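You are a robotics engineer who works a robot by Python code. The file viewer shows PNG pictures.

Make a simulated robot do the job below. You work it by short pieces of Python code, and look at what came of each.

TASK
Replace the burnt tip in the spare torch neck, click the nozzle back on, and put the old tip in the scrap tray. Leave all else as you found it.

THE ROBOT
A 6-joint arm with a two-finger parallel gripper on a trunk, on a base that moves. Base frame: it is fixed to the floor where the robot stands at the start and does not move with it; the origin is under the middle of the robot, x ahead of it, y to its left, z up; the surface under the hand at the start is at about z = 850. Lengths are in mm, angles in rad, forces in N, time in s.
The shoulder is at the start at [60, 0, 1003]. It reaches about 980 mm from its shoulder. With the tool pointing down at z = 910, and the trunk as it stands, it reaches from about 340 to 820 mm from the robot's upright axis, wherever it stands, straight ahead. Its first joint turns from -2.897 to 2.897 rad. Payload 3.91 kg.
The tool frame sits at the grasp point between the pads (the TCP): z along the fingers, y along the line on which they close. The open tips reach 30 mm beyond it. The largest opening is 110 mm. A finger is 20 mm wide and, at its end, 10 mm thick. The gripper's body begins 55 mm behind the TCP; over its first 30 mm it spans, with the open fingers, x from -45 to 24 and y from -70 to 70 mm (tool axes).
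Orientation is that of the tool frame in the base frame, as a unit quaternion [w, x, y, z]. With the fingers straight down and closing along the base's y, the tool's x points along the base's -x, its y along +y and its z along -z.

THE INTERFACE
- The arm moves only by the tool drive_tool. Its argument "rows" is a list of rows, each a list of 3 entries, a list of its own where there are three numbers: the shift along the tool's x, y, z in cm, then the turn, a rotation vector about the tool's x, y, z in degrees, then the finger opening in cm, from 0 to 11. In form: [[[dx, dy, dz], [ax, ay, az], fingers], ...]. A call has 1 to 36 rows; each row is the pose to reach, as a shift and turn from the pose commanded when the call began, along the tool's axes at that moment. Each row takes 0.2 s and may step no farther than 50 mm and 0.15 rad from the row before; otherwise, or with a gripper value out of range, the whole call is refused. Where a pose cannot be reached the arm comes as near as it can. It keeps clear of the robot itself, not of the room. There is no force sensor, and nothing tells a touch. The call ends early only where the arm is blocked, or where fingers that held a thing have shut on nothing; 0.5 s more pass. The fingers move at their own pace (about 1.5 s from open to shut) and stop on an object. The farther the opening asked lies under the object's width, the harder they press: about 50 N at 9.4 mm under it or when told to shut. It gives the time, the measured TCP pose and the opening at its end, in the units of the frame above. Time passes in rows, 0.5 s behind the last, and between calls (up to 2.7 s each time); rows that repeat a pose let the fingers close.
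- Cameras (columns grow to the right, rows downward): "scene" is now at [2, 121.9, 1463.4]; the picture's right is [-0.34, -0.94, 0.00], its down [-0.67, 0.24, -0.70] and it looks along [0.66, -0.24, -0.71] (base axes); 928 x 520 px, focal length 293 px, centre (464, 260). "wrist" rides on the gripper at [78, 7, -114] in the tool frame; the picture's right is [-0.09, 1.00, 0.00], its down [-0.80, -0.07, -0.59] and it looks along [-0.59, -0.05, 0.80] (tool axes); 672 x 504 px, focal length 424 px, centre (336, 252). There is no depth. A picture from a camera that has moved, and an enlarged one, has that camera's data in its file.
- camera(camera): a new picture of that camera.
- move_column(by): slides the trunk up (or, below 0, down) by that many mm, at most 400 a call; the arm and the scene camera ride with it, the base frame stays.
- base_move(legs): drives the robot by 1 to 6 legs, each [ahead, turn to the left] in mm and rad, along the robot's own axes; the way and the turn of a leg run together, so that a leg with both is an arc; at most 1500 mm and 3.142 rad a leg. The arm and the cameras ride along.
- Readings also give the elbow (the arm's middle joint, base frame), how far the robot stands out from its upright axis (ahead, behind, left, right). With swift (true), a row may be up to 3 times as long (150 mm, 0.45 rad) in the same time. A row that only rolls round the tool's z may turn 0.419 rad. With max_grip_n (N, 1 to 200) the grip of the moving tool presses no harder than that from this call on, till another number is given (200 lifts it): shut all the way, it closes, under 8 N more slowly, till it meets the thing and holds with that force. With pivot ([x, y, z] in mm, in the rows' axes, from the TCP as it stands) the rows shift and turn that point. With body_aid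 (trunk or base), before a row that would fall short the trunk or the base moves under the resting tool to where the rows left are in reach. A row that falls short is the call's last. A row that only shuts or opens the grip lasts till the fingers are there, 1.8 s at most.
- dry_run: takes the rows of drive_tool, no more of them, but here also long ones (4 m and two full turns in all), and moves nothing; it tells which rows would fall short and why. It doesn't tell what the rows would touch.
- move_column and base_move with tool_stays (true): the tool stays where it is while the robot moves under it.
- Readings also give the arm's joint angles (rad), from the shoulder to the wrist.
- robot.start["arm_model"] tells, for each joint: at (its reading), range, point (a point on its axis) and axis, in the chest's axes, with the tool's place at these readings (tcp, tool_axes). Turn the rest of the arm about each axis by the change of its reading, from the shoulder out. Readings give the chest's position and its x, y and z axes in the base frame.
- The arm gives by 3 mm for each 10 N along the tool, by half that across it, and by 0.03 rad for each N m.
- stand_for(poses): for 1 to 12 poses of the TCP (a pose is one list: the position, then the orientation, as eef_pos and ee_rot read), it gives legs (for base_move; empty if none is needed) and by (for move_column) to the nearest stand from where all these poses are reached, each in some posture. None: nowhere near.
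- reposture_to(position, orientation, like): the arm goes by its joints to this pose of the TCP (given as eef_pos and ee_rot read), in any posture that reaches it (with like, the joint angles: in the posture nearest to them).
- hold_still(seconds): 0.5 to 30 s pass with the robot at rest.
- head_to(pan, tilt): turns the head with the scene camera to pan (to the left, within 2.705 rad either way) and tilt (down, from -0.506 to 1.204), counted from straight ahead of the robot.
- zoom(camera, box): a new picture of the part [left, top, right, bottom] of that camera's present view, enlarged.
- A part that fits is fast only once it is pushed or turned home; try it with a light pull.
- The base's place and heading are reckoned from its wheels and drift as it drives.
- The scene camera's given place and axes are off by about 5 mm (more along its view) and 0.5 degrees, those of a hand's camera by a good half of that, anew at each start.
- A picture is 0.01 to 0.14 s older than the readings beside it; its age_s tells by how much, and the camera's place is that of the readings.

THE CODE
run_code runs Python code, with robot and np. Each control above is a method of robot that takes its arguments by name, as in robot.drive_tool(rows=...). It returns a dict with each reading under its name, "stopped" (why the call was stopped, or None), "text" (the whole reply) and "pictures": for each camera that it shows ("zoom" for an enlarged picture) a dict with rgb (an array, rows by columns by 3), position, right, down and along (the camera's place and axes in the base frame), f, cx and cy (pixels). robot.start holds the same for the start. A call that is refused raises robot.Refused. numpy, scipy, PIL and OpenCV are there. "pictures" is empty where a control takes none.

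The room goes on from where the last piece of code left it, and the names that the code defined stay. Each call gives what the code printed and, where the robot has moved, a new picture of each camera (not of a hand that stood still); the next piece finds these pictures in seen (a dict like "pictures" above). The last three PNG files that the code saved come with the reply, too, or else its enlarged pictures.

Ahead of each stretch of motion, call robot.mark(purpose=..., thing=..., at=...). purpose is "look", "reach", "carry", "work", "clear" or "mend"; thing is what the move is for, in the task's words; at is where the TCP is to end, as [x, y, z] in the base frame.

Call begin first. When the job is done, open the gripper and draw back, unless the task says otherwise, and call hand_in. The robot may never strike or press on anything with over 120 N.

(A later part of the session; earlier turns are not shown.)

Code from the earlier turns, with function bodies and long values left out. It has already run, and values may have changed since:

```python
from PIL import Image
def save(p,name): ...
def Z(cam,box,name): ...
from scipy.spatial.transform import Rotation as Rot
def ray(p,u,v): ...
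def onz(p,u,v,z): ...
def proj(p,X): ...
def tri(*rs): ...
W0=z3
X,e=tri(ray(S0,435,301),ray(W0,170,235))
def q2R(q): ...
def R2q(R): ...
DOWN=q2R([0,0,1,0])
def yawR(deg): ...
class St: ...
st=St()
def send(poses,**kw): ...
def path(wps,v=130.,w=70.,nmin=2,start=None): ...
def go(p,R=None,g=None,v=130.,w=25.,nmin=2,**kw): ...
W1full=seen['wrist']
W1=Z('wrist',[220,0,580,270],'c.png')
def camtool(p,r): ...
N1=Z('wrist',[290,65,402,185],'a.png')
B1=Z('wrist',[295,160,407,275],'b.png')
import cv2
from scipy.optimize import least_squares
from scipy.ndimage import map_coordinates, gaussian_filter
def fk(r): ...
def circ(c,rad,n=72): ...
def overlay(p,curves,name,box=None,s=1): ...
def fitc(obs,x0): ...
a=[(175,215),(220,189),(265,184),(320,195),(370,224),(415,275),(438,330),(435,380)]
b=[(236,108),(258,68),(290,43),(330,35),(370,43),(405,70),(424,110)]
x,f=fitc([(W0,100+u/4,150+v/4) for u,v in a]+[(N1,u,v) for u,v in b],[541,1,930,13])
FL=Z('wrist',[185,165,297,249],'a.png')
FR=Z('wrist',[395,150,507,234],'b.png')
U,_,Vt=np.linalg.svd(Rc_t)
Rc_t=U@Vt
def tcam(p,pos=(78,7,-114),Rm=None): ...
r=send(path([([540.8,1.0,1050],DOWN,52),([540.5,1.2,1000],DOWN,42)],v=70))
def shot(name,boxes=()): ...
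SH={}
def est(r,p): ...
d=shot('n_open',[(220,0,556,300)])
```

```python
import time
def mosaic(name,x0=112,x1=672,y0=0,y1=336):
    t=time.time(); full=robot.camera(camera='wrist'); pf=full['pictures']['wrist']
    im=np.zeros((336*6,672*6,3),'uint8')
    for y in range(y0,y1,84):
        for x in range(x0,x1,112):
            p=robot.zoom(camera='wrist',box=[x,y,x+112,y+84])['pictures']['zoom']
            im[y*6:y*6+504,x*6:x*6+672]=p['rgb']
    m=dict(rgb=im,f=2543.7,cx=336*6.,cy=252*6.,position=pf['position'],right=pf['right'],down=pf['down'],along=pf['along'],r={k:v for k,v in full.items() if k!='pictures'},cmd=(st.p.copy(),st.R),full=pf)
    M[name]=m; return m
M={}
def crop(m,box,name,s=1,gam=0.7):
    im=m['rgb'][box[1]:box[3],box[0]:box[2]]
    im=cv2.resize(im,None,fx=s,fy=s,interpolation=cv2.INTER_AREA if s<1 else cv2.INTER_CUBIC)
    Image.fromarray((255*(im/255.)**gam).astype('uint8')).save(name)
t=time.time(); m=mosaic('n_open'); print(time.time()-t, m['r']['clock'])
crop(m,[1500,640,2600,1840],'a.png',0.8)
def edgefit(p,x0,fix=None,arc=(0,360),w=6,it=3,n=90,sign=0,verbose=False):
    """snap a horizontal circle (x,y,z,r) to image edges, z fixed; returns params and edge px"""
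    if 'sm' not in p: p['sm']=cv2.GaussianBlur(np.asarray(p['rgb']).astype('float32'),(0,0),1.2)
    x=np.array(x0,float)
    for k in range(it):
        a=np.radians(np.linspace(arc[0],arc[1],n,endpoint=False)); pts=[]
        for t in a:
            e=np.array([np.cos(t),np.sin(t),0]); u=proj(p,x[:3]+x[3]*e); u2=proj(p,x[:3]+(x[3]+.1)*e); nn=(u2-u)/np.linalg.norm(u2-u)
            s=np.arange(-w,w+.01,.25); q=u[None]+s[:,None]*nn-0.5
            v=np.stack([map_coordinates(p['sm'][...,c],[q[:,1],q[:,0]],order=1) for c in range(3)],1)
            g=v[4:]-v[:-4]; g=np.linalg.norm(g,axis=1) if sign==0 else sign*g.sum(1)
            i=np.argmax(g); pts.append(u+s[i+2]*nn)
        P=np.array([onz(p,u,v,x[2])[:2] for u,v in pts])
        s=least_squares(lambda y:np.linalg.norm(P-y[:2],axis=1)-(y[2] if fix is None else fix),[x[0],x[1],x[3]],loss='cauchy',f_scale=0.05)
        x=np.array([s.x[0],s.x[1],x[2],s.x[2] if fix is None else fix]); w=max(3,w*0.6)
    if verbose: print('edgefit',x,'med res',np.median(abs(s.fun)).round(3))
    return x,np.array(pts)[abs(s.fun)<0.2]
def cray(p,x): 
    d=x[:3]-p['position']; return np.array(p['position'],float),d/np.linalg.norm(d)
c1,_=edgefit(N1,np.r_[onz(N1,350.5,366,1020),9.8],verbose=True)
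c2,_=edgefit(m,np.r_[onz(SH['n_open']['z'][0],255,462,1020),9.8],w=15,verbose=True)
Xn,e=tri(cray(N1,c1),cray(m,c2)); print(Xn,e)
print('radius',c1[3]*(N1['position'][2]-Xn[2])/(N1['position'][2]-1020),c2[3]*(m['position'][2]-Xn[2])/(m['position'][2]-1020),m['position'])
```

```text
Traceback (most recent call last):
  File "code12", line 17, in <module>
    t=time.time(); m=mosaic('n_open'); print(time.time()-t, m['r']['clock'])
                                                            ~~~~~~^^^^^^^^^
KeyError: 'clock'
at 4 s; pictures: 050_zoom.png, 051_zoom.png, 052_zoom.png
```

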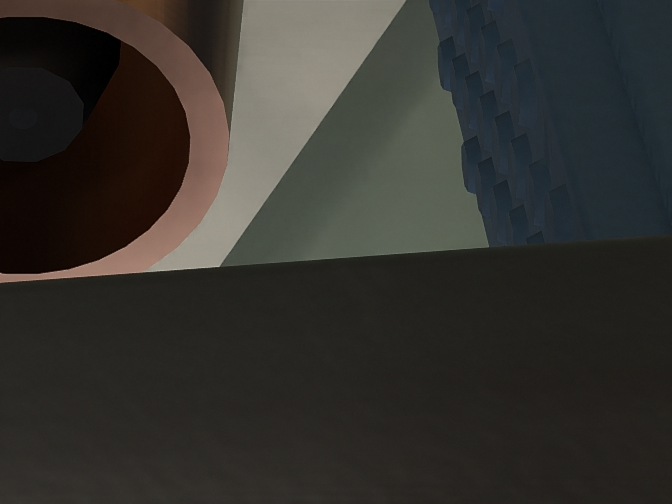

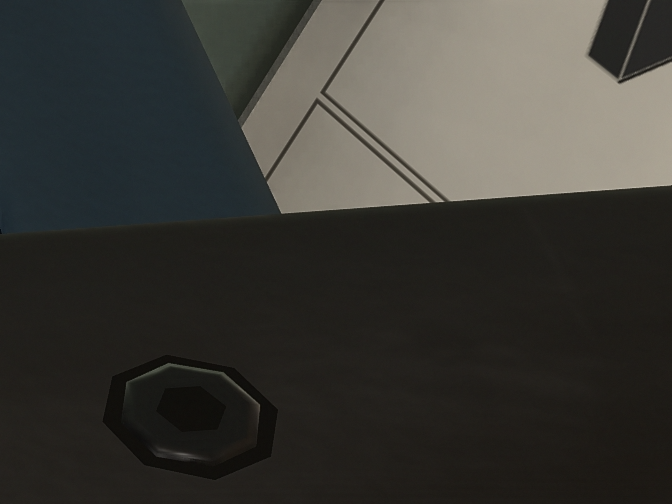

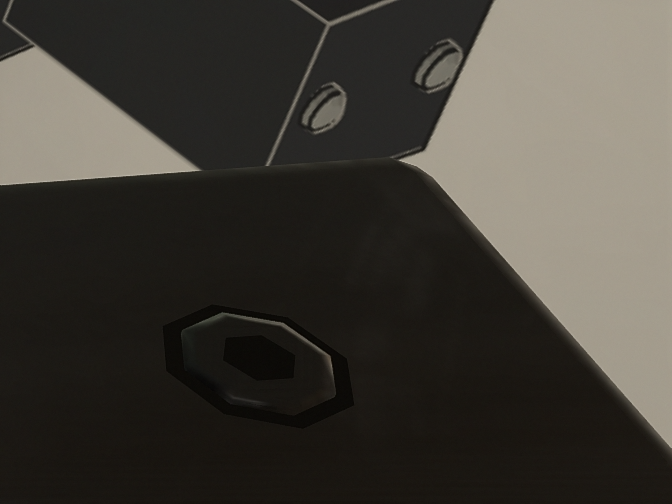

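```python
_mos=mosaic
def mosaic(name,**k):
    m=_mos(name,**k); m['r']={a:b for a,b in st.r.items() if a!='pictures'}; return m
m['r']={a:b for a,b in st.r.items() if a!='pictures'}
crop(m,[1500,640,2600,1840],'a.png',0.8)
def edgefit(p,x0,fix=None,arc=(0,360),w=6,it=3,n=90,sign=0,verbose=False):
    """snap a horizontal circle (x,y,z,r) to image edges, z fixed; returns params and edge px"""
    if 'sm' not in p: p['sm']=cv2.GaussianBlur(np.asarray(p['rgb']).astype('float32'),(0,0),1.2)
    x=np.array(x0,float)
    for k in range(it):
        a=np.radians(np.linspace(arc[0],arc[1],n,endpoint=False)); pts=[]
        for t in a:
            e=np.array([np.cos(t),np.sin(t),0]); u=proj(p,x[:3]+x[3]*e); u2=proj(p,x[:3]+(x[3]+.1)*e); nn=(u2-u)/np.linalg.norm(u2-u)
            s=np.arange(-w,w+.01,.25); q=(u[None]+s[:,None]*nn-0.5).astype('float32')
            v=cv2.remap(p['sm'],q[None,:,0],q[None,:,1],cv2.INTER_CUBIC)[0]
            g=v[4:]-v[:-4]; g=np.linalg.norm(g,axis=1) if sign==0 else sign*g.sum(1)
            i=np.argmax(g); pts.append(u+s[i+2]*nn)
        P=np.array([onz(p,u,v,x[2])[:2] for u,v in pts])
        s=least_squares(lambda y:np.linalg.norm(P-y[:2],axis=1)-(y[2] if fix is None else fix),[x[0],x[1],x[3]],loss='cauchy',f_scale=0.05)
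        x=np.array([s.x[0],s.x[1],x[2],s.x[2] if fix is None else fix]); w=max(3,w*0.6)
    if verbose: print('edgefit',x,'med res',np.median(abs(s.fun)).round(3))
    return x,np.array(pts)[abs(s.fun)<0.2]
def cray(p,x): 
    d=x[:3]-p['position']; return np.array(p['position'],float),d/np.linalg.norm(d)
c1,_=edgefit(N1,np.r_[onz(N1,350.5,366,1020),9.8],verbose=True)
c2,_=edgefit(m,np.r_[onz(SH['n_open']['z'][0],255,462,1020),8.5],w=15,verbose=True)
Xn,e=tri(cray(N1,c1),cray(m,c2)); print(Xn,e)
print('radius',c1[3]*(N1['position'][2]-Xn[2])/(N1['position'][2]-1020),c2[3]*(m['position'][2]-Xn[2])/(m['position'][2]-1020),m['position'])
W2=SH['n_open']['z'][0]
for n,a,b,c in [('screwA',(422,261),(386,281),(471,337.5)),('screwB',(457,188),(402,221),(514.5,260)),('pl1',(356,91),(338,116),(394,138.5)),('pl2',(197,37),(181,71),(213.5,78.5)),('pl3',(162,172),(167,184),(176.5,225))]:
    print(n,*tri(ray(W1,*a),ray(W0,*b),ray(W2,*c)))
```

```text
edgefit [ 540.08    1.04 1020.      9.9 ] med res 0.021
edgefit [ 538.86    1.95 1020.      8.99] med res 0.112
[ 541.63    1.39 1016.52] [0.35, 0.35]
radius 10.098601007260362 9.32089067897306 [ 461.6    7.7 1114.5]
screwA [581.59  69.01 913.76] [0.32, 0.62, 0.77]
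screwB [555.79  79.53 913.69] [0.28, 0.5, 0.61]
pl1 [531.72  51.44 861.23] [0.35, 0.39, 0.48]
pl2 [507.61  -8.12 861.42] [0.63, 0.14, 0.73]
pl3 [554.56 -27.21 863.64] [0.7, 0.27, 0.95]
at 4 s; pictures: a.png
```

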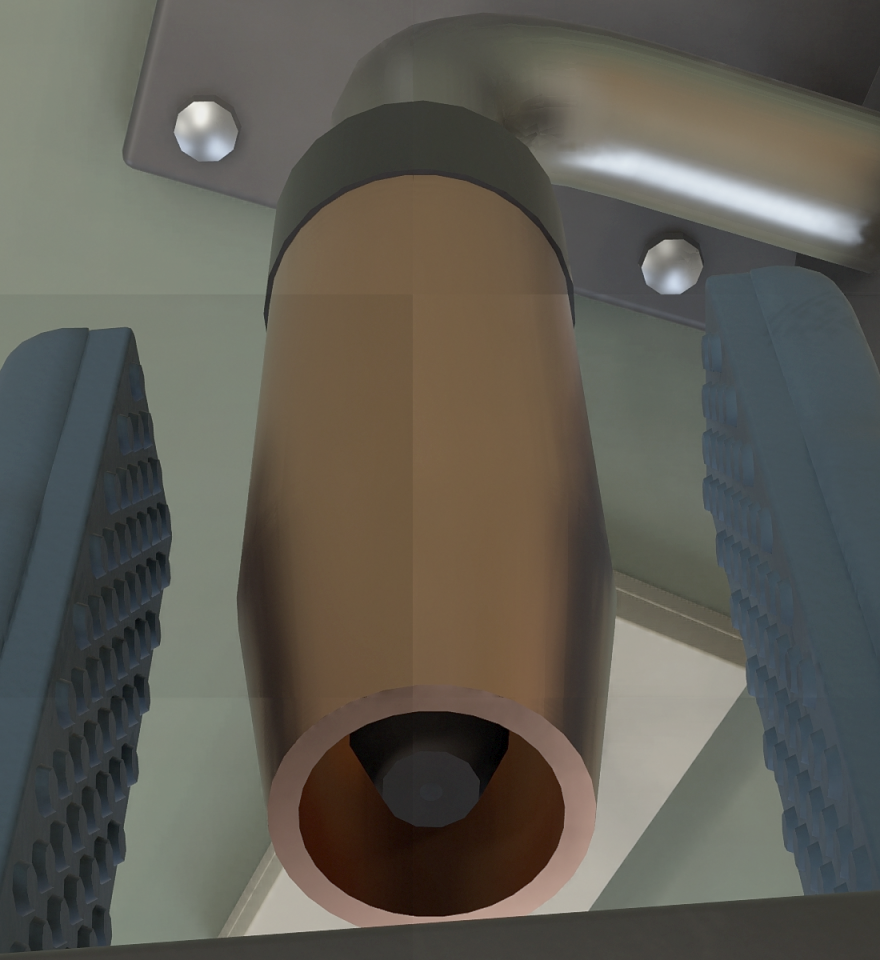

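```python
FIX={'screwA':[581.6,69,913.7],'screwB':[555.8,79.5,913.7],'pl1':[531.9,51.4,861],'pl2':[507.8,-8.4,861],'pl3':[555.3,-27.8,861],'pl4':[579.4,32,861]}
def blob(p,u0,rad):
    """centre of a bright round screw head near u0"""
    g=cv2.GaussianBlur(np.asarray(p['rgb']).astype('float32').mean(2),(0,0),1.0) if 'gs' not in p else p['gs']; p['gs']=g
    H,Wd=g.shape; a=np.linspace(0,2*np.pi,60,endpoint=False); E=np.c_[np.cos(a),np.sin(a)]
    if not(rad*1.2<u0[0]<Wd-rad*1.2 and rad*1.2<u0[1]<H-rad*1.2): return None
    def samp(q): return np.log(5+cv2.remap(g,(q[...,0]-.5).astype('float32'),(q[...,1]-.5).astype('float32'),cv2.INTER_LINEAR))
    best=None
    ds=np.linspace(-rad*.9,rad*.9,25); C=np.array([[u0[0]+i,u0[1]+j] for i in ds for j in ds])
    sc=np.minimum(samp(C[:,None]+E[None]*rad*.8)-samp(C[:,None]+E[None]*rad*1.2),0.3).mean(1)
    if sc.max()<0.15: return None
    c=C[sc>sc.max()-0.01].mean(0)
    for it in range(2):
        s=np.linspace(.7*rad,1.3*rad,61); v=samp(c[None,None]+E[:,None]*s[None,:,None]); k=max(1,int(1/(s[1]-s[0])))
        gr=v[:,:-2*k]-v[:,2*k:]; rr=s[np.argmax(gr,1)+k]
        A=np.c_[np.ones(60),E,np.cos(2*a),np.sin(2*a)]
        x=least_squares(lambda x:A@x-rr,[rad,0,0,0,0],loss='soft_l1',f_scale=rad*.03).x; c=c+x[1:3]
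    if np.median(abs(A@x-rr))>rad*.05: return None
    return c
def norm(p,u): return (np.atleast_2d(u)-[p['cx'],p['cy']])/p['f']
V={}
def addview(name,p,r,skip=()):
    Rc=np.array([p['right'],p['down'],p['along']]).T; R3=Rot.from_matrix(Rc@Rc_t.T)
    p3=p['position']-R3.apply([78.3,6.7,-114]); p2,R2=fk(r); p1=np.array(r['eef_pos'])
    v=dict(p0=(p1+p2+p3)/3,R0=Rot.concatenate([R2,R3]).mean(),pts={},circ={})
    for k,X in FIX.items():
        if k in skip: continue
        c=blob(p,proj(p,X),4.0*p['f']/((np.array(X)-p['position'])@p['along']))
        if c is not None: v['pts'][k]=(norm(p,c)[0],max(0.5/p['f'],0.8/2544))
    v['p'],v['R']=v['p0'],v['R0']
    V[name]=v; print(name,list(v['pts'])); return v
addview('w0',W0,robot.start,skip=('pl3','pl4')); addview('w1',W1,st.log[0]); addview('n_open',m,m['r'])
def addc(vn,p,key,pts,sig=1.0): V[vn]['circ'][key]=(norm(p,pts),sig/p['f']*np.sqrt(max(len(pts),8)/8))
def addp(vn,p,key,u,sig=1.0): V[vn]['pts'][key]=(norm(p,u)[0],sig/p['f'])
for vn,p,u,sc in(('w1',N1,(350.5,366),1020),('n_open',m,(2040,1657.5),1020)):
    c,pts=edgefit(p,np.r_[onz(p,*u,1020),8.0],w=10,sign=1,verbose=True); addc(vn,p,'nin',pts)
    c,pts=edgefit(p,np.r_[c[:3],c[3]*1.235],w=6,verbose=True); addc(vn,p,'nout',pts)
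def manual(p,uv,z,arc,sign=0,w=5):
    P=np.array([onz(p,u,v,z)[:2] for u,v in uv]); s=least_squares(lambda y:np.linalg.norm(P-y[:2],axis=1)-y[2],[P[:,0].max(),P[:,1].mean(),np.ptp(P[:,1])/2]).x
    return edgefit(p,[s[0],s[1],z,s[2]],arc=arc,w=w,sign=sign,verbose=True)
cr=lambda L:[(1500+u/.8,640+v/.8) for u,v in L]
c,pts=manual(m,cr([(270,285),(290,235),(340,192),(415,174),(490,191),(545,238),(569,290)]),956,(105,255),-1); addc('n_open',m,'nbot',pts)
c,pts=manual(m,cr([(280,195),(318,141),(380,105),(420,101),(488,118),(520,142),(550,185)]),941,(115,245),1); addc('n_open',m,'cbot',pts)
c,pts=manual(N1,[(237,160),(245,124),(270,91),(300,74),(335,68),(370,76),(400,99),(422,132),(429,160)],956,(105,255),-1); addc('w1',N1,'nbot',pts)
c,pts=manual(N1,[(236,108),(258,68),(290,43),(330,35),(370,43),(405,70),(424,110)],941,(115,245),1); addc('w1',N1,'cbot',pts)
addc('w0',W0,'nbot',[(100+u/4,150+v/4) for u,v in[(200,271),(250,275),(300,293),(350,335),(385,390),(392,440)]],.7)
addc('w0',W0,'cbot',[(100+u/4,150+v/4) for u,v in[(220,189),(265,184),(320,195),(370,224),(415,275),(438,330)]],.7)
addp('w0',W0,'newtip',(294,393),1.0); addp('w1',B1,'newtip',(399,235.3),.5)
addp('w0',W0,'hole',(268,444.5),.7); addp('w1',B1,'hole',(273.7,379),.7)
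PT={k:np.array(v,float) for k,v in FIX.items()}; PT['newtip']=np.array([651.6,11,889.]); PT['hole']=np.array([699.7,-17,866.])
CI={'nin':[1020,8.],'nout':[1020,9.9],'nbot':[956,13.],'cbot':[941,13.7]}
G=dict(ax=np.array([540,1.]),cp=np.array([78.3,6.7,-114.]),cr=np.zeros(3))
TOOL=[(norm(FL,(424,72))[0],norm(FR,(151,74))[0],9.8,30.55),(norm(FL,(479,332))[0],norm(FR,(143,355))[0],-9.8,30.55)]
EXTRA=[]
def bundle(show=True):
    vn=list(V);pn=list(PT);cn=list(CI)
    x0=np.r_[G['cp'],G['cr'],G['ax'],np.concatenate([np.r_[V[k]['p']-V[k]['p0'],np.degrees((V[k]['R']*V[k]['R0'].inv()).as_rotvec())] for k in vn]),np.concatenate([PT[k] for k in pn]),np.concatenate([CI[k] for k in cn])]
    def un(x):
        i=8+6*len(vn); j=i+3*len(pn)
        return x[:3],x[3:6],x[6:8],x[8:i].reshape(-1,6),dict(zip(pn,x[i:j].reshape(-1,3))),dict(zip(cn,x[j:].reshape(-1,2)))
    def res(x,dbg=False):
        cp,cr_,ax,vs,pt,ci=un(x); Rm=Rot.from_rotvec(np.radians(cr_)).as_matrix()@Rc_t
        out=[(cp-[78.3,6.7,-114])/2.5,cr_/0.3]; poses={}
        for k,d in zip(vn,vs):
            v=V[k]; R=(Rot.from_rotvec(np.radians(d[3:]))*v['R0']).as_matrix(); o=v['p0']+d[:3]+R@cp; Q=R@Rm; poses[k]=(v['p0']+d[:3],R,o,Q)
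            out+= [d[:3]/0.4,d[3:]/0.06]
            for n,(u,s) in v['pts'].items():
                c=Q.T@(pt[n]-o); out.append((c[:2]/c[2]-u)/s)
                if dbg and abs(out[-1]).max()>2.5: print('  big',k,n,out[-1])
            for n,(u,s) in v['circ'].items():
                D=np.c_[u,np.ones(len(u))]@Q.T; t=(ci[n][0]-o[2])/D[:,2]; P=o[:2]+D[:,:2]*t[:,None]
                out.append((np.linalg.norm(P-ax,axis=1)-ci[n][1])/t/s)
                if dbg and np.linalg.norm(out[-1])>5: print('  big',k,n,np.linalg.norm(out[-1]))
        for ul,ur,xx,yy in TOOL:
            A=[]
            for u in(ul,ur):
                D=Rm@np.r_[u,1]; A.append(cp+D*(30-cp[2])/D[2])
            out.append([(A[0][1]+A[1][1])/2/0.12,((A[0][0]+A[1][0])/2-xx)/0.3,(A[1][1]-A[0][1]-2*yy)/0.6,(A[0][0]-A[1][0])/0.4])
        out.append([(ci['nin'][0]-ci['nout'][0])/.05,(pt['screwA'][2]-pt['screwB'][2])/.05]+[(pt['pl1'][2]-pt[k][2])/.05 for k in('pl2','pl3','pl4')])
        for f in EXTRA: out.append(f(cp,Rm,ax,poses,pt,ci))
        return np.concatenate(out)
    s=least_squares(res,x0,loss='soft_l1',f_scale=2,x_scale='jac'); cp,cr_,ax,vs,pt,ci=un(s.x); res(s.x,True)
    sd=un(np.sqrt(np.diag(np.linalg.pinv(s.jac.T@s.jac))))
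    G.update(cp=cp,cr=cr_,ax=ax,Rm=Rot.from_rotvec(np.radians(cr_)).as_matrix()@Rc_t); PT.update(pt); CI.update(ci)
    for k,d in zip(vn,vs): V[k]['p']=V[k]['p0']+d[:3]; V[k]['R']=Rot.from_rotvec(np.radians(d[3:]))*V[k]['R0']
    if show:
        print('cost',round(s.cost,1),'cam',cp,sd[0],cr_,sd[1],'axis',ax,sd[2])
        for k,d in list(zip(vn,vs))[-4:]: print(' ',k,V[k]['p'],np.degrees((V[k]['R']*DOWN.inv()).as_rotvec()),'d',d)
        for k in pn:
            if k not in('screwB','pl2','pl3','pl4'): print(' ',k,pt[k],sd[4][k])
        for k in cn: print(' ',k,ci[k],sd[5][k])
def cal(p,vn):
    v=V[vn]; R=v['R'].as_matrix(); Q=R@G['Rm']; q=dict(p); q.update(position=v['p']+R@G['cp'],right=Q[:,0],down=Q[:,1],along=Q[:,2]); return q
bundle()
```

```text
w0 ['screwA', 'screwB', 'pl1', 'pl2']
w1 ['screwA', 'screwB', 'pl1', 'pl2', 'pl3', 'pl4']
n_open ['screwA', 'screwB', 'pl1', 'pl2', 'pl3', 'pl4']
edgefit [ 540.09    1.05 1020.      8.01] med res 0.016
edgefit [ 540.08    1.05 1020.      9.91] med res 0.021
edgefit [ 539.86    2.09 1020.      8.02] med res 0.017
edgefit [ 539.86    2.09 1020.      9.9 ] med res 0.027
edgefit [537.86   1.8  956.    12.71] med res 0.013
edgefit [537.58   1.72 941.    13.11] med res 0.026
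edgefit [538.84   0.66 956.    12.87] med res 0.021
edgefit [538.68   0.59 941.    13.33] med res 0.028
cost 15.1 cam [  77.81    4.81 -114.25] [0.59 0.25 0.9 ] [-0.4   0.11  0.03] [0.05 0.12 0.15] axis [539.99   0.87] [0.67 0.29]
  w0 [ 457.66  134.34 1155.66] [ 0.01  0.02 -0.  ] d [-0.15 -0.01 -0.08  0.01  0.01 -0.  ]
  w1 [ 543.     -4.42 1081.86] [0.24 0.25 0.13] d [-0.02 -0.14  0.01  0.01  0.   -0.01]
  n_open [ 540.31    1.31 1000.69] [0.1  0.12 0.1 ] d [ 0.17  0.14  0.07 -0.   -0.    0.01]
  screwA [583.12  69.63 912.11] [0.77 0.36 1.27]
  pl1 [533.02  52.21 858.16] [0.74 0.31 1.5 ]
  newtip [652.99  11.6  886.19] [1.29 0.47 2.04]
  hole [701.07 -16.67 862.99] [1.55 0.62 2.18]
  nin [1021.39    7.93] [1.06 0.04]
  nout [1021.38    9.79] [1.06 0.05]
  nbot [953.63  12.94] [1.24 0.08]
  cbot [937.83  13.44] [1.3 0.1]
at 4 s; pictures: none, as the robot has not moved
```

```python
robot.mark(purpose='reach',thing='nozzle',at=[540.3,0.8,1000])
r=send([([540.3,0.8,1000],DOWN,34),([540.3,0.8,1000],DOWN,0)],max_grip_n=50)
m=mosaic('n_grip',x0=224,x1=560); crop(m,[1500,640,2600,1840],'a.png',0.8)
addview('n_grip',m,m['r'])
def snapnoz(vn,m,keys=('nin','nout','nbot','cbot'),suffix='',w=8):
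    q=cal(m,vn)
    for k in keys:
        arc,sg={'nin':((0,360),1),'nout':((40,320),0),'nbot':((105,255),-1),'cbot':((115,245),1)}[k]
        c,pts=edgefit(q,np.r_[G['ax'],CI[k]],arc=arc,sign=sg,w=w,verbose=True); addc(vn,q,k+suffix,pts)
bundle(False); snapnoz('n_grip',m); bundle()
```

```text
t 4.7 cmd [ 540.3    0.8 1000. ] meas [541.4, 0.8, 1000.1] rot err deg [0.11 0.11 0.  ] grip 24.9 j7 -0.002 stopped None
n_grip ['screwA', 'screwB', 'pl1', 'pl2', 'pl3', 'pl4']
edgefit [ 540.2     0.52 1021.33    7.93] med res 0.013
edgefit [ 540.2     0.53 1021.32    9.79] med res 0.014
edgefit [540.2    0.78 953.61  12.94] med res 0.015
edgefit [540.11   0.8  937.83  13.38] med res 0.035
cost 26.1 cam [  77.88    4.98 -114.2 ] [0.58 0.24 0.89] [-0.33  0.09  0.02] [0.04 0.1  0.15] axis [540.12   0.78] [0.65 0.25]
  w0 [ 457.68  134.39 1155.61] [0.02 0.02 0.  ] d [-0.12  0.04 -0.13  0.02  0.01 -0.  ]
  w1 [ 543.13   -4.51 1081.87] [0.28 0.24 0.14] d [ 0.11 -0.22  0.03  0.05 -0.   -0.01]
  n_open [ 540.5     1.16 1000.69] [0.13 0.13 0.11] d [ 0.37 -0.01  0.07  0.03  0.    0.02]
  n_grip [ 540.58    0.79 1000.34] [0.06 0.11 0.11] d [-0.35  0.19  0.03 -0.1  -0.   -0.01]
  screwA [583.3   69.48 912.07] [0.73 0.33 1.19]
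  pl1 [533.22  51.97 858.19] [0.69 0.28 1.41]
  newtip [653.14  11.45 886.35] [1.25 0.43 1.97]
  hole [701.18 -16.81 863.26] [1.49 0.58 2.09]
  nin [1021.44    7.93] [1.02 0.04]
  nout [1021.43    9.78] [1.02 0.04]
  nbot [953.76  12.93] [1.18 0.07]
  cbot [937.92  13.41] [1.23 0.09]
at 5 s; pictures: scene, wrist, a.png
```

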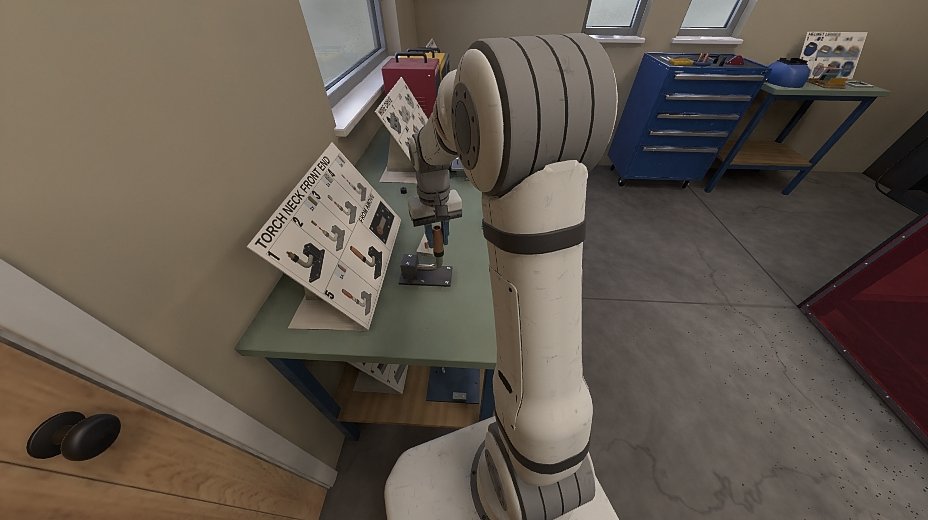

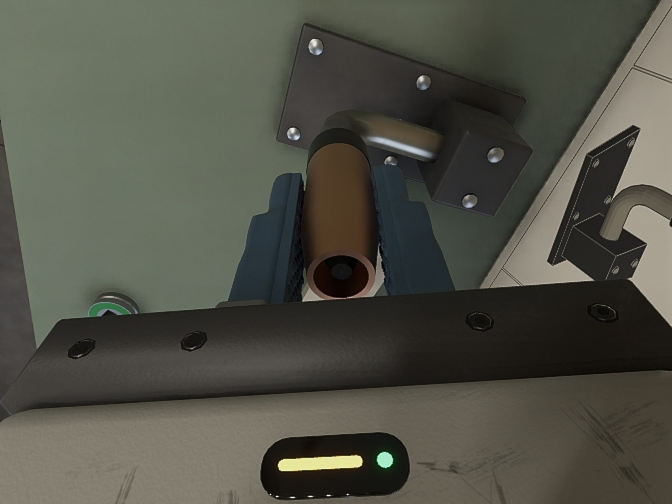

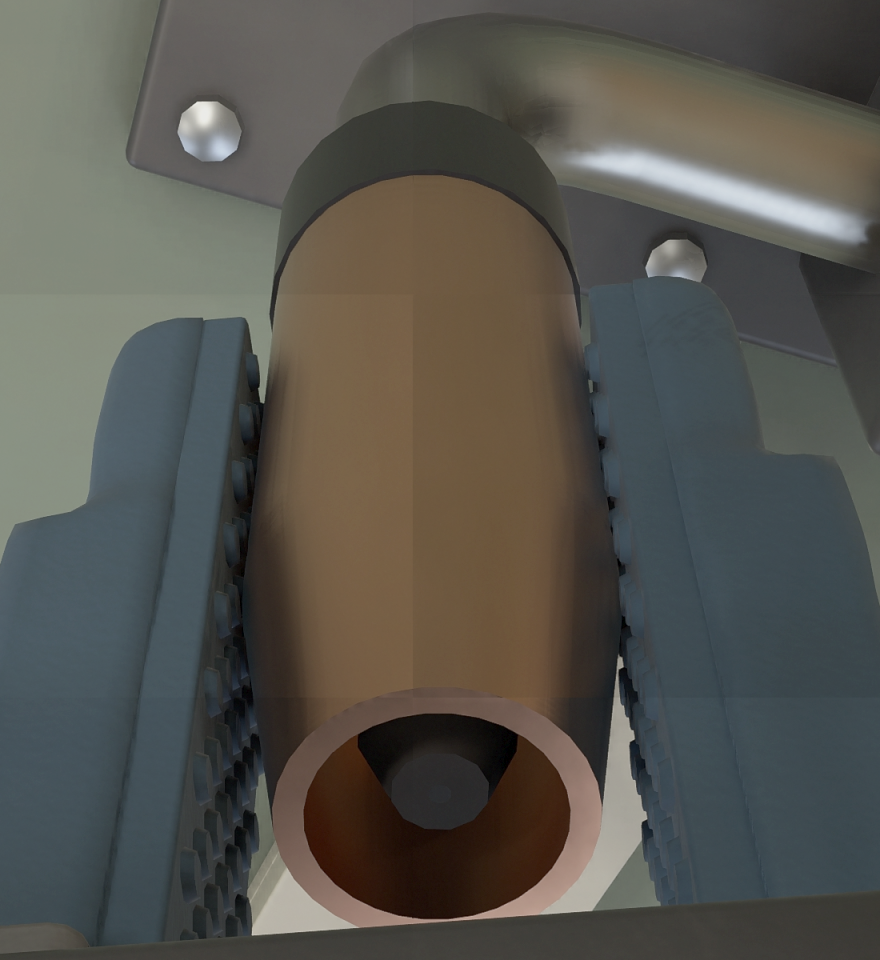

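```python
V['n_grip']['pts'].pop('pl4',None)
robot.mark(purpose='work',thing='nozzle',at=[540.3,0.8,1085])
r=send([([540.3,0.8,1000+z],DOWN,0) for z in(2,5,8,11,14,17)])
if r['eef_pos'][2]>1013 and not r['stopped']:
    w=robot.camera(camera='wrist')['pictures']['wrist']['rgb'].astype(float); w0=M['n_grip']['full']['rgb'].astype(float)
    a=w[250:300,305:378].mean(2); b=w0[250:300,305:378].mean(2); cc=np.corrcoef(a.ravel(),b.ravel())[0,1]; print('same place in hand',cc)
    if cc>0.7: r=go([540.3,0.8,1085],v=50)
m=mosaic('n_up'); crop(m,[1400,0,3100,1840],'a.png',0.6)
S4=Z('scene',[395,190,490,292],'b.png')
```

```text
t 6.4 cmd [ 540.3    0.8 1017. ] meas [540.2, 1.4, 1017.5] rot err deg [0.11 0.11 0.  ] grip 24.9 j7 -0.002 stopped None
same place in hand 0.944133746186944
t 8.3 cmd [ 540.3    0.8 1085. ] meas [539.3, -1.2, 1085.0] rot err deg [0.11 0.11 0.  ] grip 24.9 j7 -0.003 stopped None
at 8 s; pictures: scene, wrist, a.png, b.png
```

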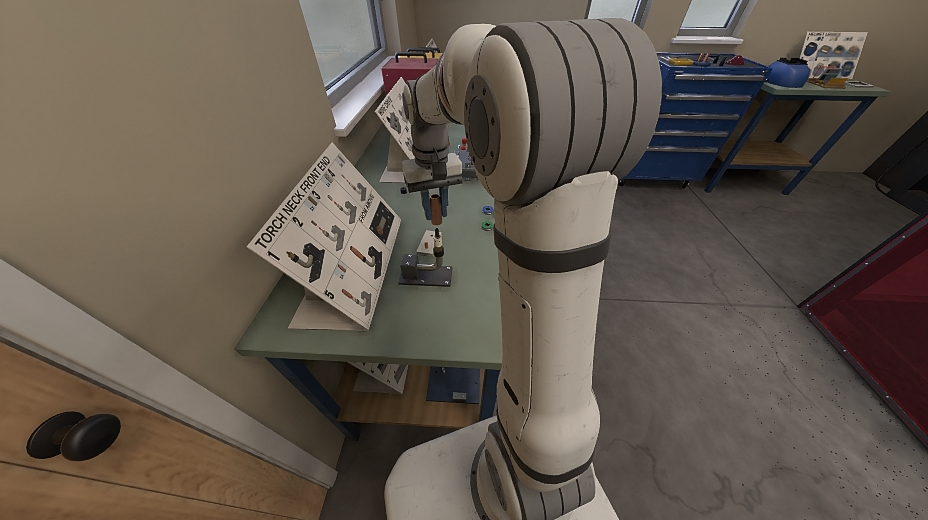

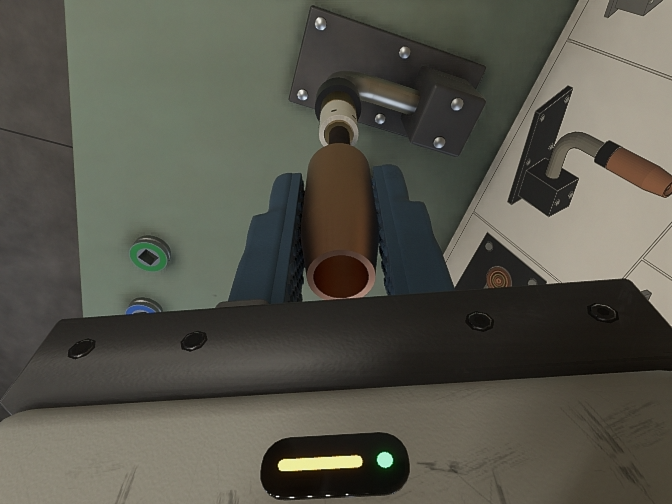

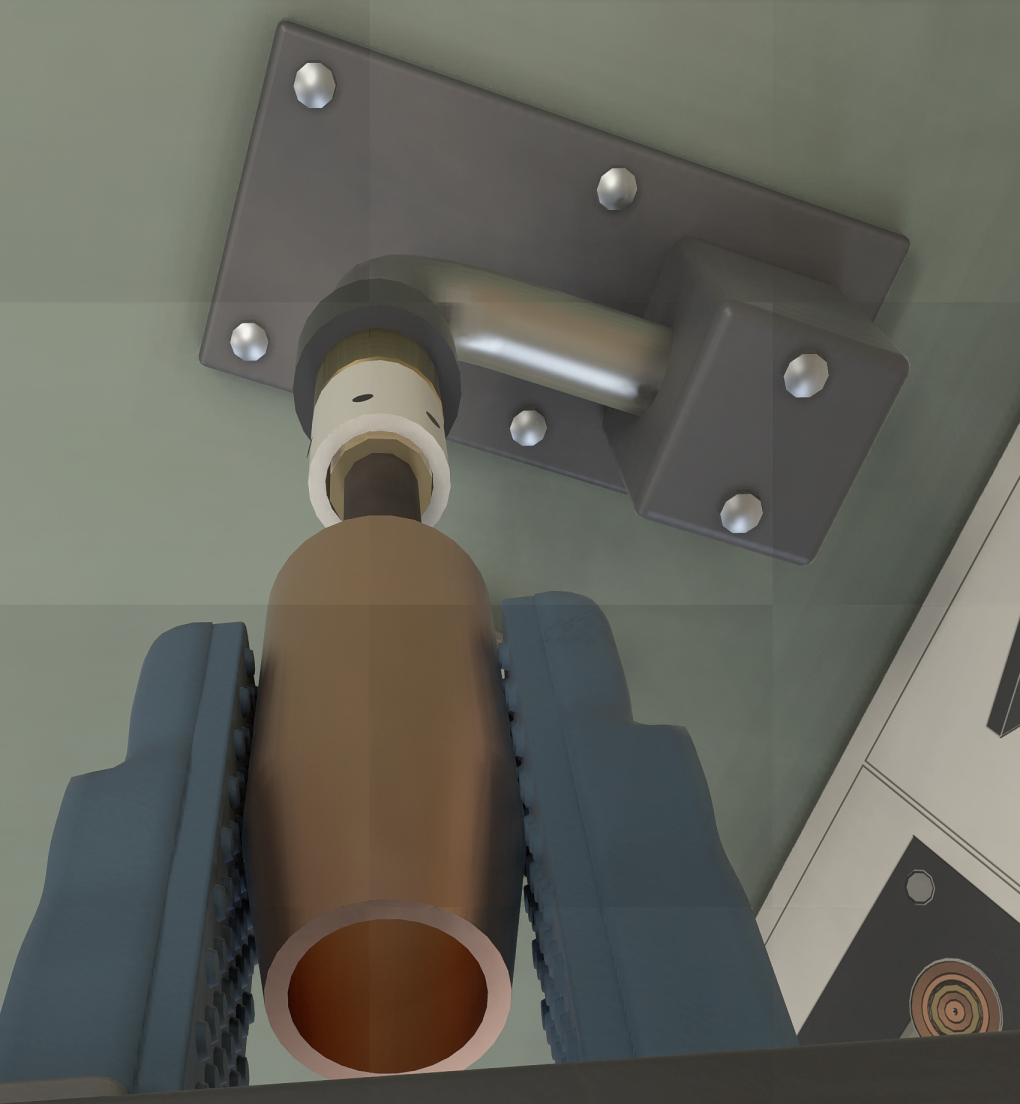

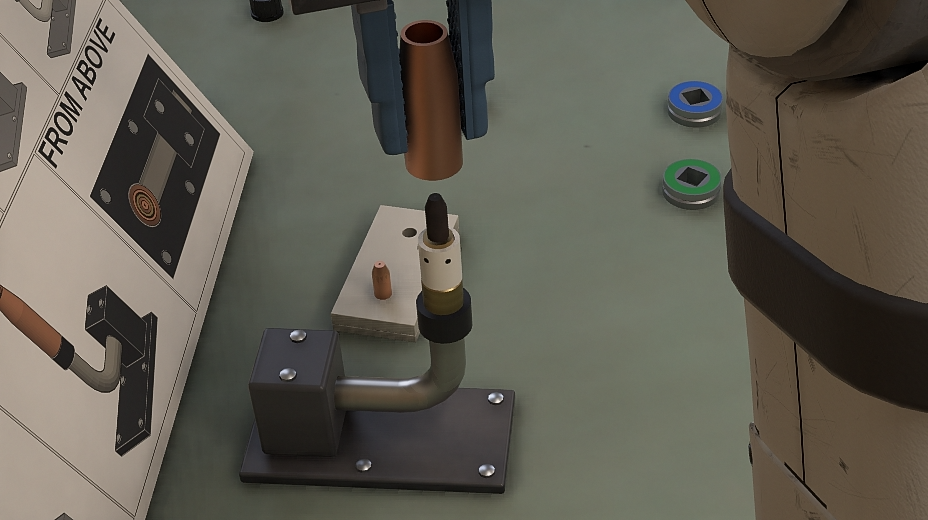

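```python
addview('n_up',m,m['r'])
print('bench edge',onz(m['full'],66,10,850),onz(m['full'],83,310,850))
NP=np.array([525.,-112.])
robot.mark(purpose='carry',thing='nozzle',at=[525,-112,896])
ps=path([([534,-50,1078],DOWN,0),([526,-106,1005],DOWN,0),([525,-112,940],DOWN,0),([525,-112,902],DOWN,0)],v=110)
ps+=[([525,-112,z],DOWN,0) for z in(898.5,896.5,895.5)]
r=send(ps)
m=mosaic('n_set'); print(est(r,m)); crop(m,[1400,0,4032,1840],'a.png',0.4)
S5=Z('scene',[420,220,510,300],'b.png')
```

```text
n_up ['screwA', 'screwB', 'pl1', 'pl2', 'pl3', 'pl4']
bench edge [ 485.7  -190.97  850.  ] [ 775.26 -309.28  850.  ]
t 11.7 cmd [ 525.  -112.   895.5] meas [525.3, -112.9, 894.7] rot err deg [0.   0.23 0.11] grip 24.9 j7 -0.239 stopped None
    [ 525.3 -112.9  894.7] [0.   0.23 0.11]
    [ 524.56 -112.51  894.56] [0.06 0.25 0.12]
    [ 524.44 -113.02  895.01] [-0.05  0.14  0.21]
[ 524.77 -112.81  894.76]
at 12 s; pictures: scene, wrist, a.png, b.png
```

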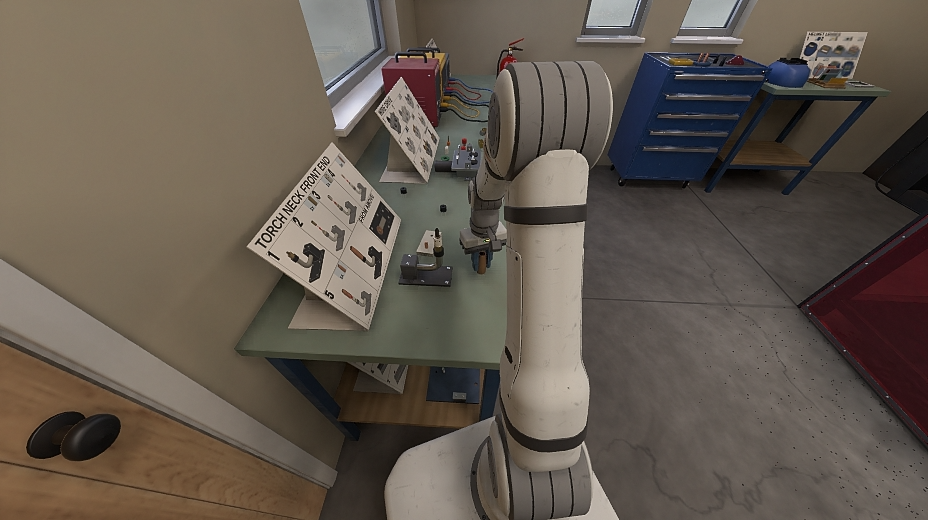

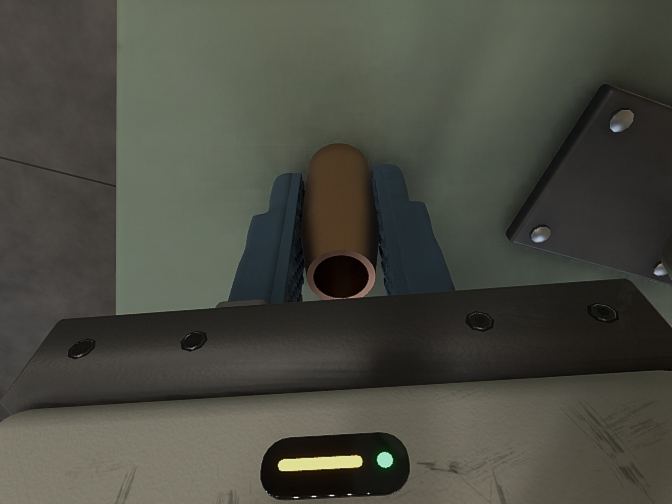

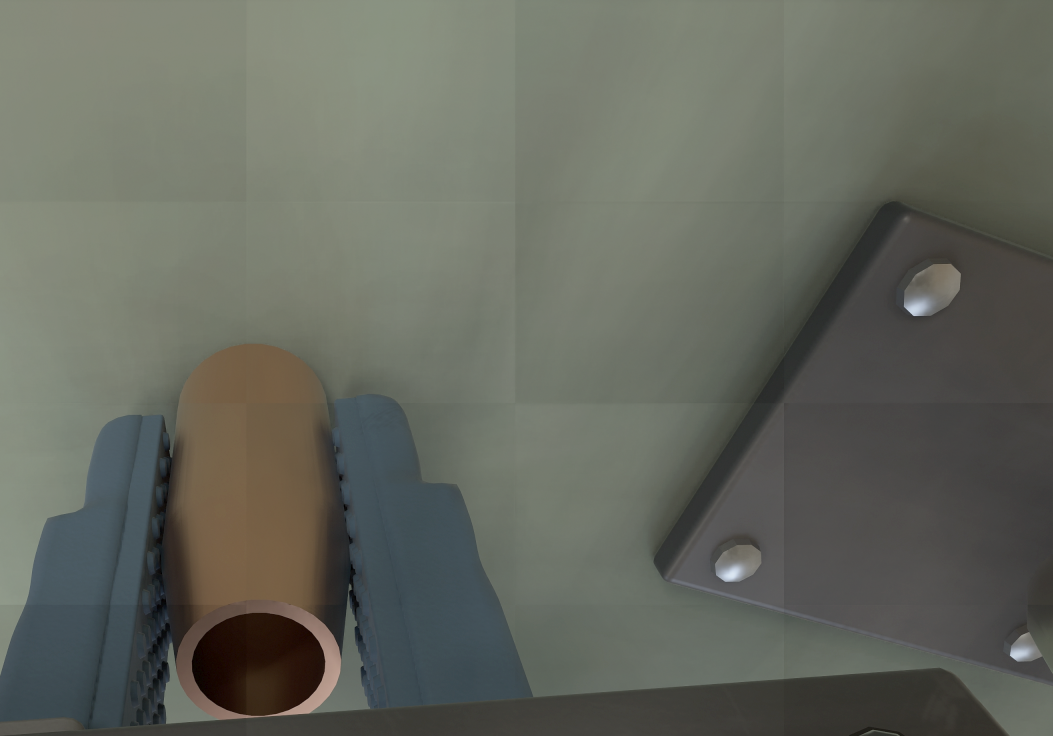

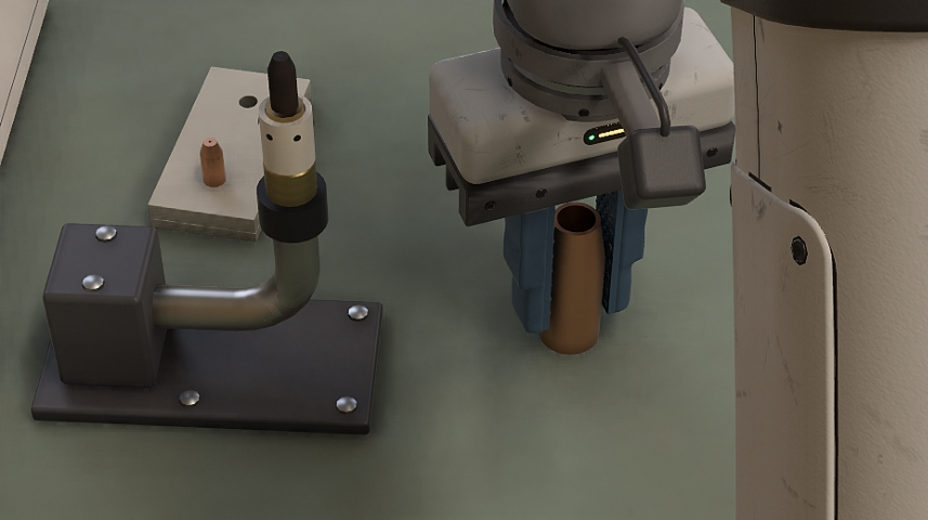

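```python
addview('n_set',m,m['r'])
crop(m,[2980,1250,3380,1550],'a.png',2); crop(m,[3520,460,3920,840],'b.png',2)
for k,(u,s) in V['n_set']['pts'].items(): print(k,u*m['f']+[m['cx'],m['cy']])
mu=M['n_up']; crop(mu,[1690,480,1890,660],'c.png',3)
bundle()
q=cal(m,'n_set')
for k,arc,sg in(('nin',(0,360),1),('nbot',(105,255),0)):
    Xt=V['n_grip']['R'].inv().apply(np.r_[G['ax'],CI[k][0]]-V['n_grip']['p']); Xw=V['n_set']['R'].apply(Xt)+V['n_set']['p']; print(k,Xt,Xw)
    edgefit(q,np.r_[Xw,CI[k][1]],arc=arc,sign=sg,verbose=True)
```

```text
n_set ['pl2', 'pl3']
pl2 [3730.58  725.03]
pl3 [3245.82 1408.4 ]
cost 27.8 cam [  77.8     4.98 -114.25] [0.56 0.22 0.89] [-0.35  0.12  0.06] [0.04 0.09 0.13] axis [540.13   0.68] [0.59 0.21]
  n_open [ 540.34    1.09 1000.56] [0.12 0.13 0.12] d [ 0.21 -0.08 -0.06  0.01  0.01  0.03]
  n_grip [ 540.42    0.72 1000.2 ] [0.04 0.12 0.11] d [-0.5   0.12 -0.11 -0.12  0.   -0.01]
  n_up [ 539.97   -0.18 1085.25] [0.11 0.12 0.17] d [ 0.27  0.25 -0.02  0.02 -0.02 -0.01]
  n_set [ 524.97 -112.82  895.04] [0.02 0.19 0.15] d [ 0.1  -0.11  0.28  0.01  0.   -0.02]
  screwA [583.37  69.5  911.54] [0.66 0.29 1.03]
  pl1 [533.2   52.02 857.39] [0.64 0.25 1.06]
  newtip [653.36  11.32 885.6 ] [1.12 0.39 1.79]
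  hole [701.5  -17.03 862.37] [1.31 0.52 1.84]
  nin [1021.13    7.94] [0.95 0.03]
  nout [1021.13    9.8 ] [0.95 0.03]
  nbot [953.25  12.96] [1.03 0.06]
  cbot [937.35  13.45] [1.06 0.07]
nin [  0.33  -0.03 -20.93] [ 524.71 -112.86  915.97]
edgefit [ 524.73 -112.87  915.97    7.93] med res 0.012
nbot [ 0.19 -0.07 46.96] [ 524.62 -112.88  848.09]
edgefit [ 524.66 -112.83  848.09   12.96] med res 0.017
at 12 s; pictures: a.png, b.png, c.png
```

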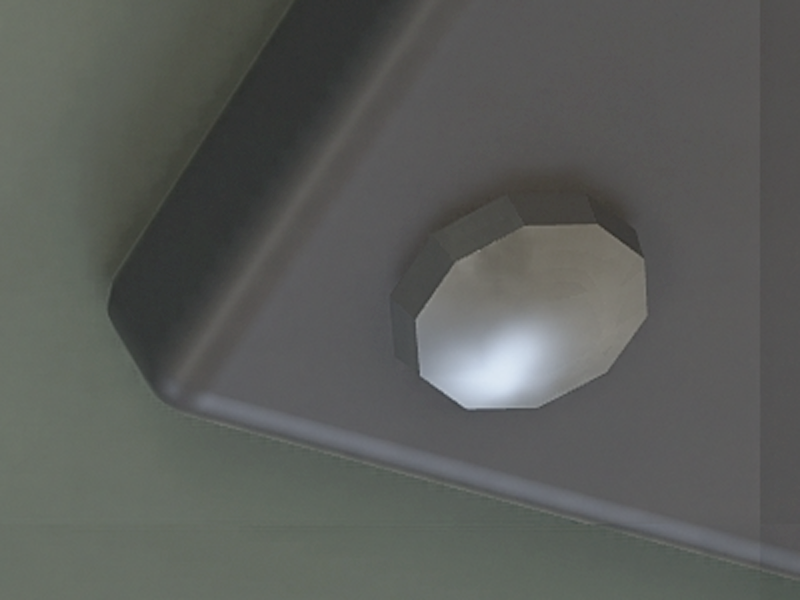

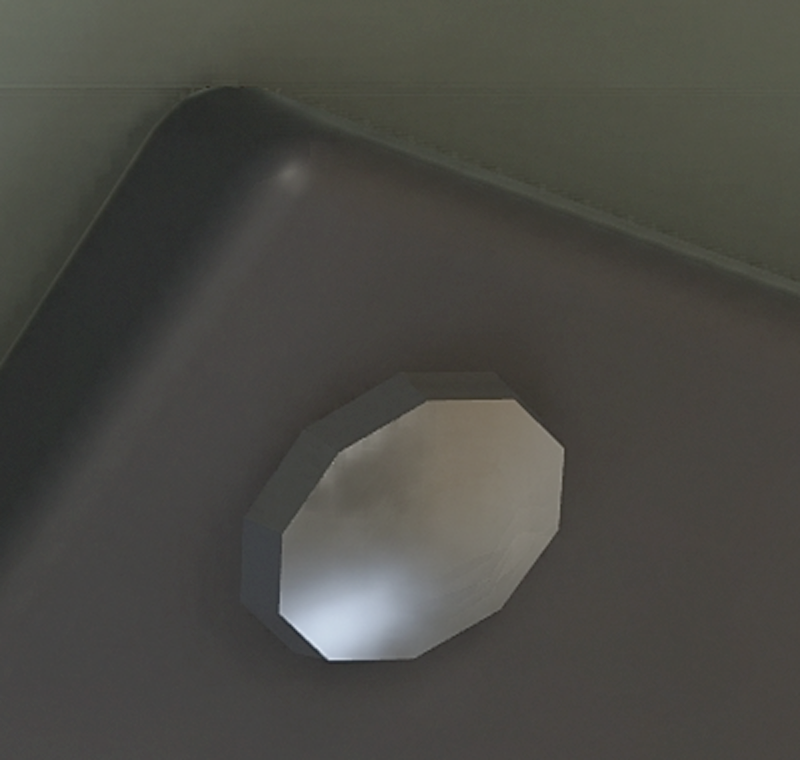

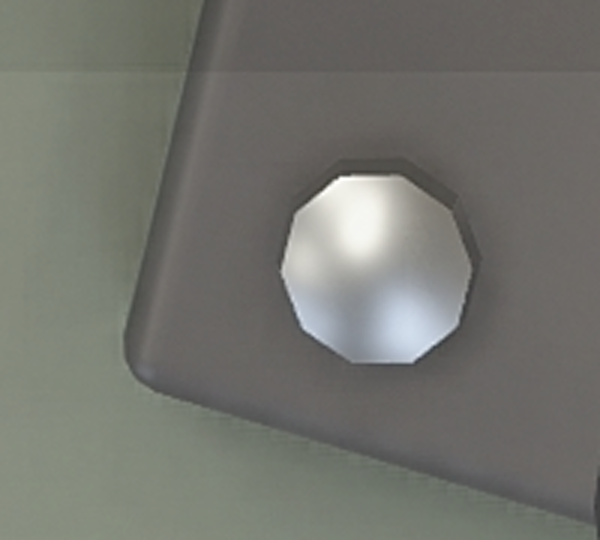

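```python
r=send([([525,-112,894.3],DOWN,0),([525,-112,893.7],DOWN,0)]); print(fk(r)[0])
robot.mark(purpose='clear',thing='nozzle',at=[525,-112,893.7])
r=send([([525,-112,893.7],DOWN,44)])
m=mosaic('n_rel'); crop(m,[1400,0,4032,1840],'b.png',0.4); addview('n_rel',m,m['r'])
robot.mark(purpose='reach',thing='burnt tip',at=[536,-40,1066])
r=send(path([([525,-112,955],DOWN,44),([527,-100,1030],DOWN,36),([536,-40,1066],DOWN,30)],v=120))
m=mosaic('t_side'); crop(m,[1400,0,4032,1840],'a.png',0.45); addview('t_side',m,m['r'])
```

```text
t 12.2 cmd [ 525.  -112.   893.7] meas [525.3, -112.9, 894.7] rot err deg [0.   0.23 0.11] grip 24.9 j7 -0.239 stopped None
[ 524.3  -112.43  894.88]
t 13.0 cmd [ 525.  -112.   893.7] meas [524.8, -112.9, 894.0] rot err deg [0.   0.23 0.11] grip 44.0 j7 -0.241 stopped None
n_rel ['pl2', 'pl3']
t 15.2 cmd [ 536.  -40. 1066.] meas [536.3, -39.1, 1066.2] rot err deg [-0.34  0.    0.11] grip 30.5 j7 -0.08 stopped None
t_side ['screwA', 'screwB', 'pl1', 'pl2', 'pl3']
at 15 s; pictures: scene, wrist, b.png, a.png
```

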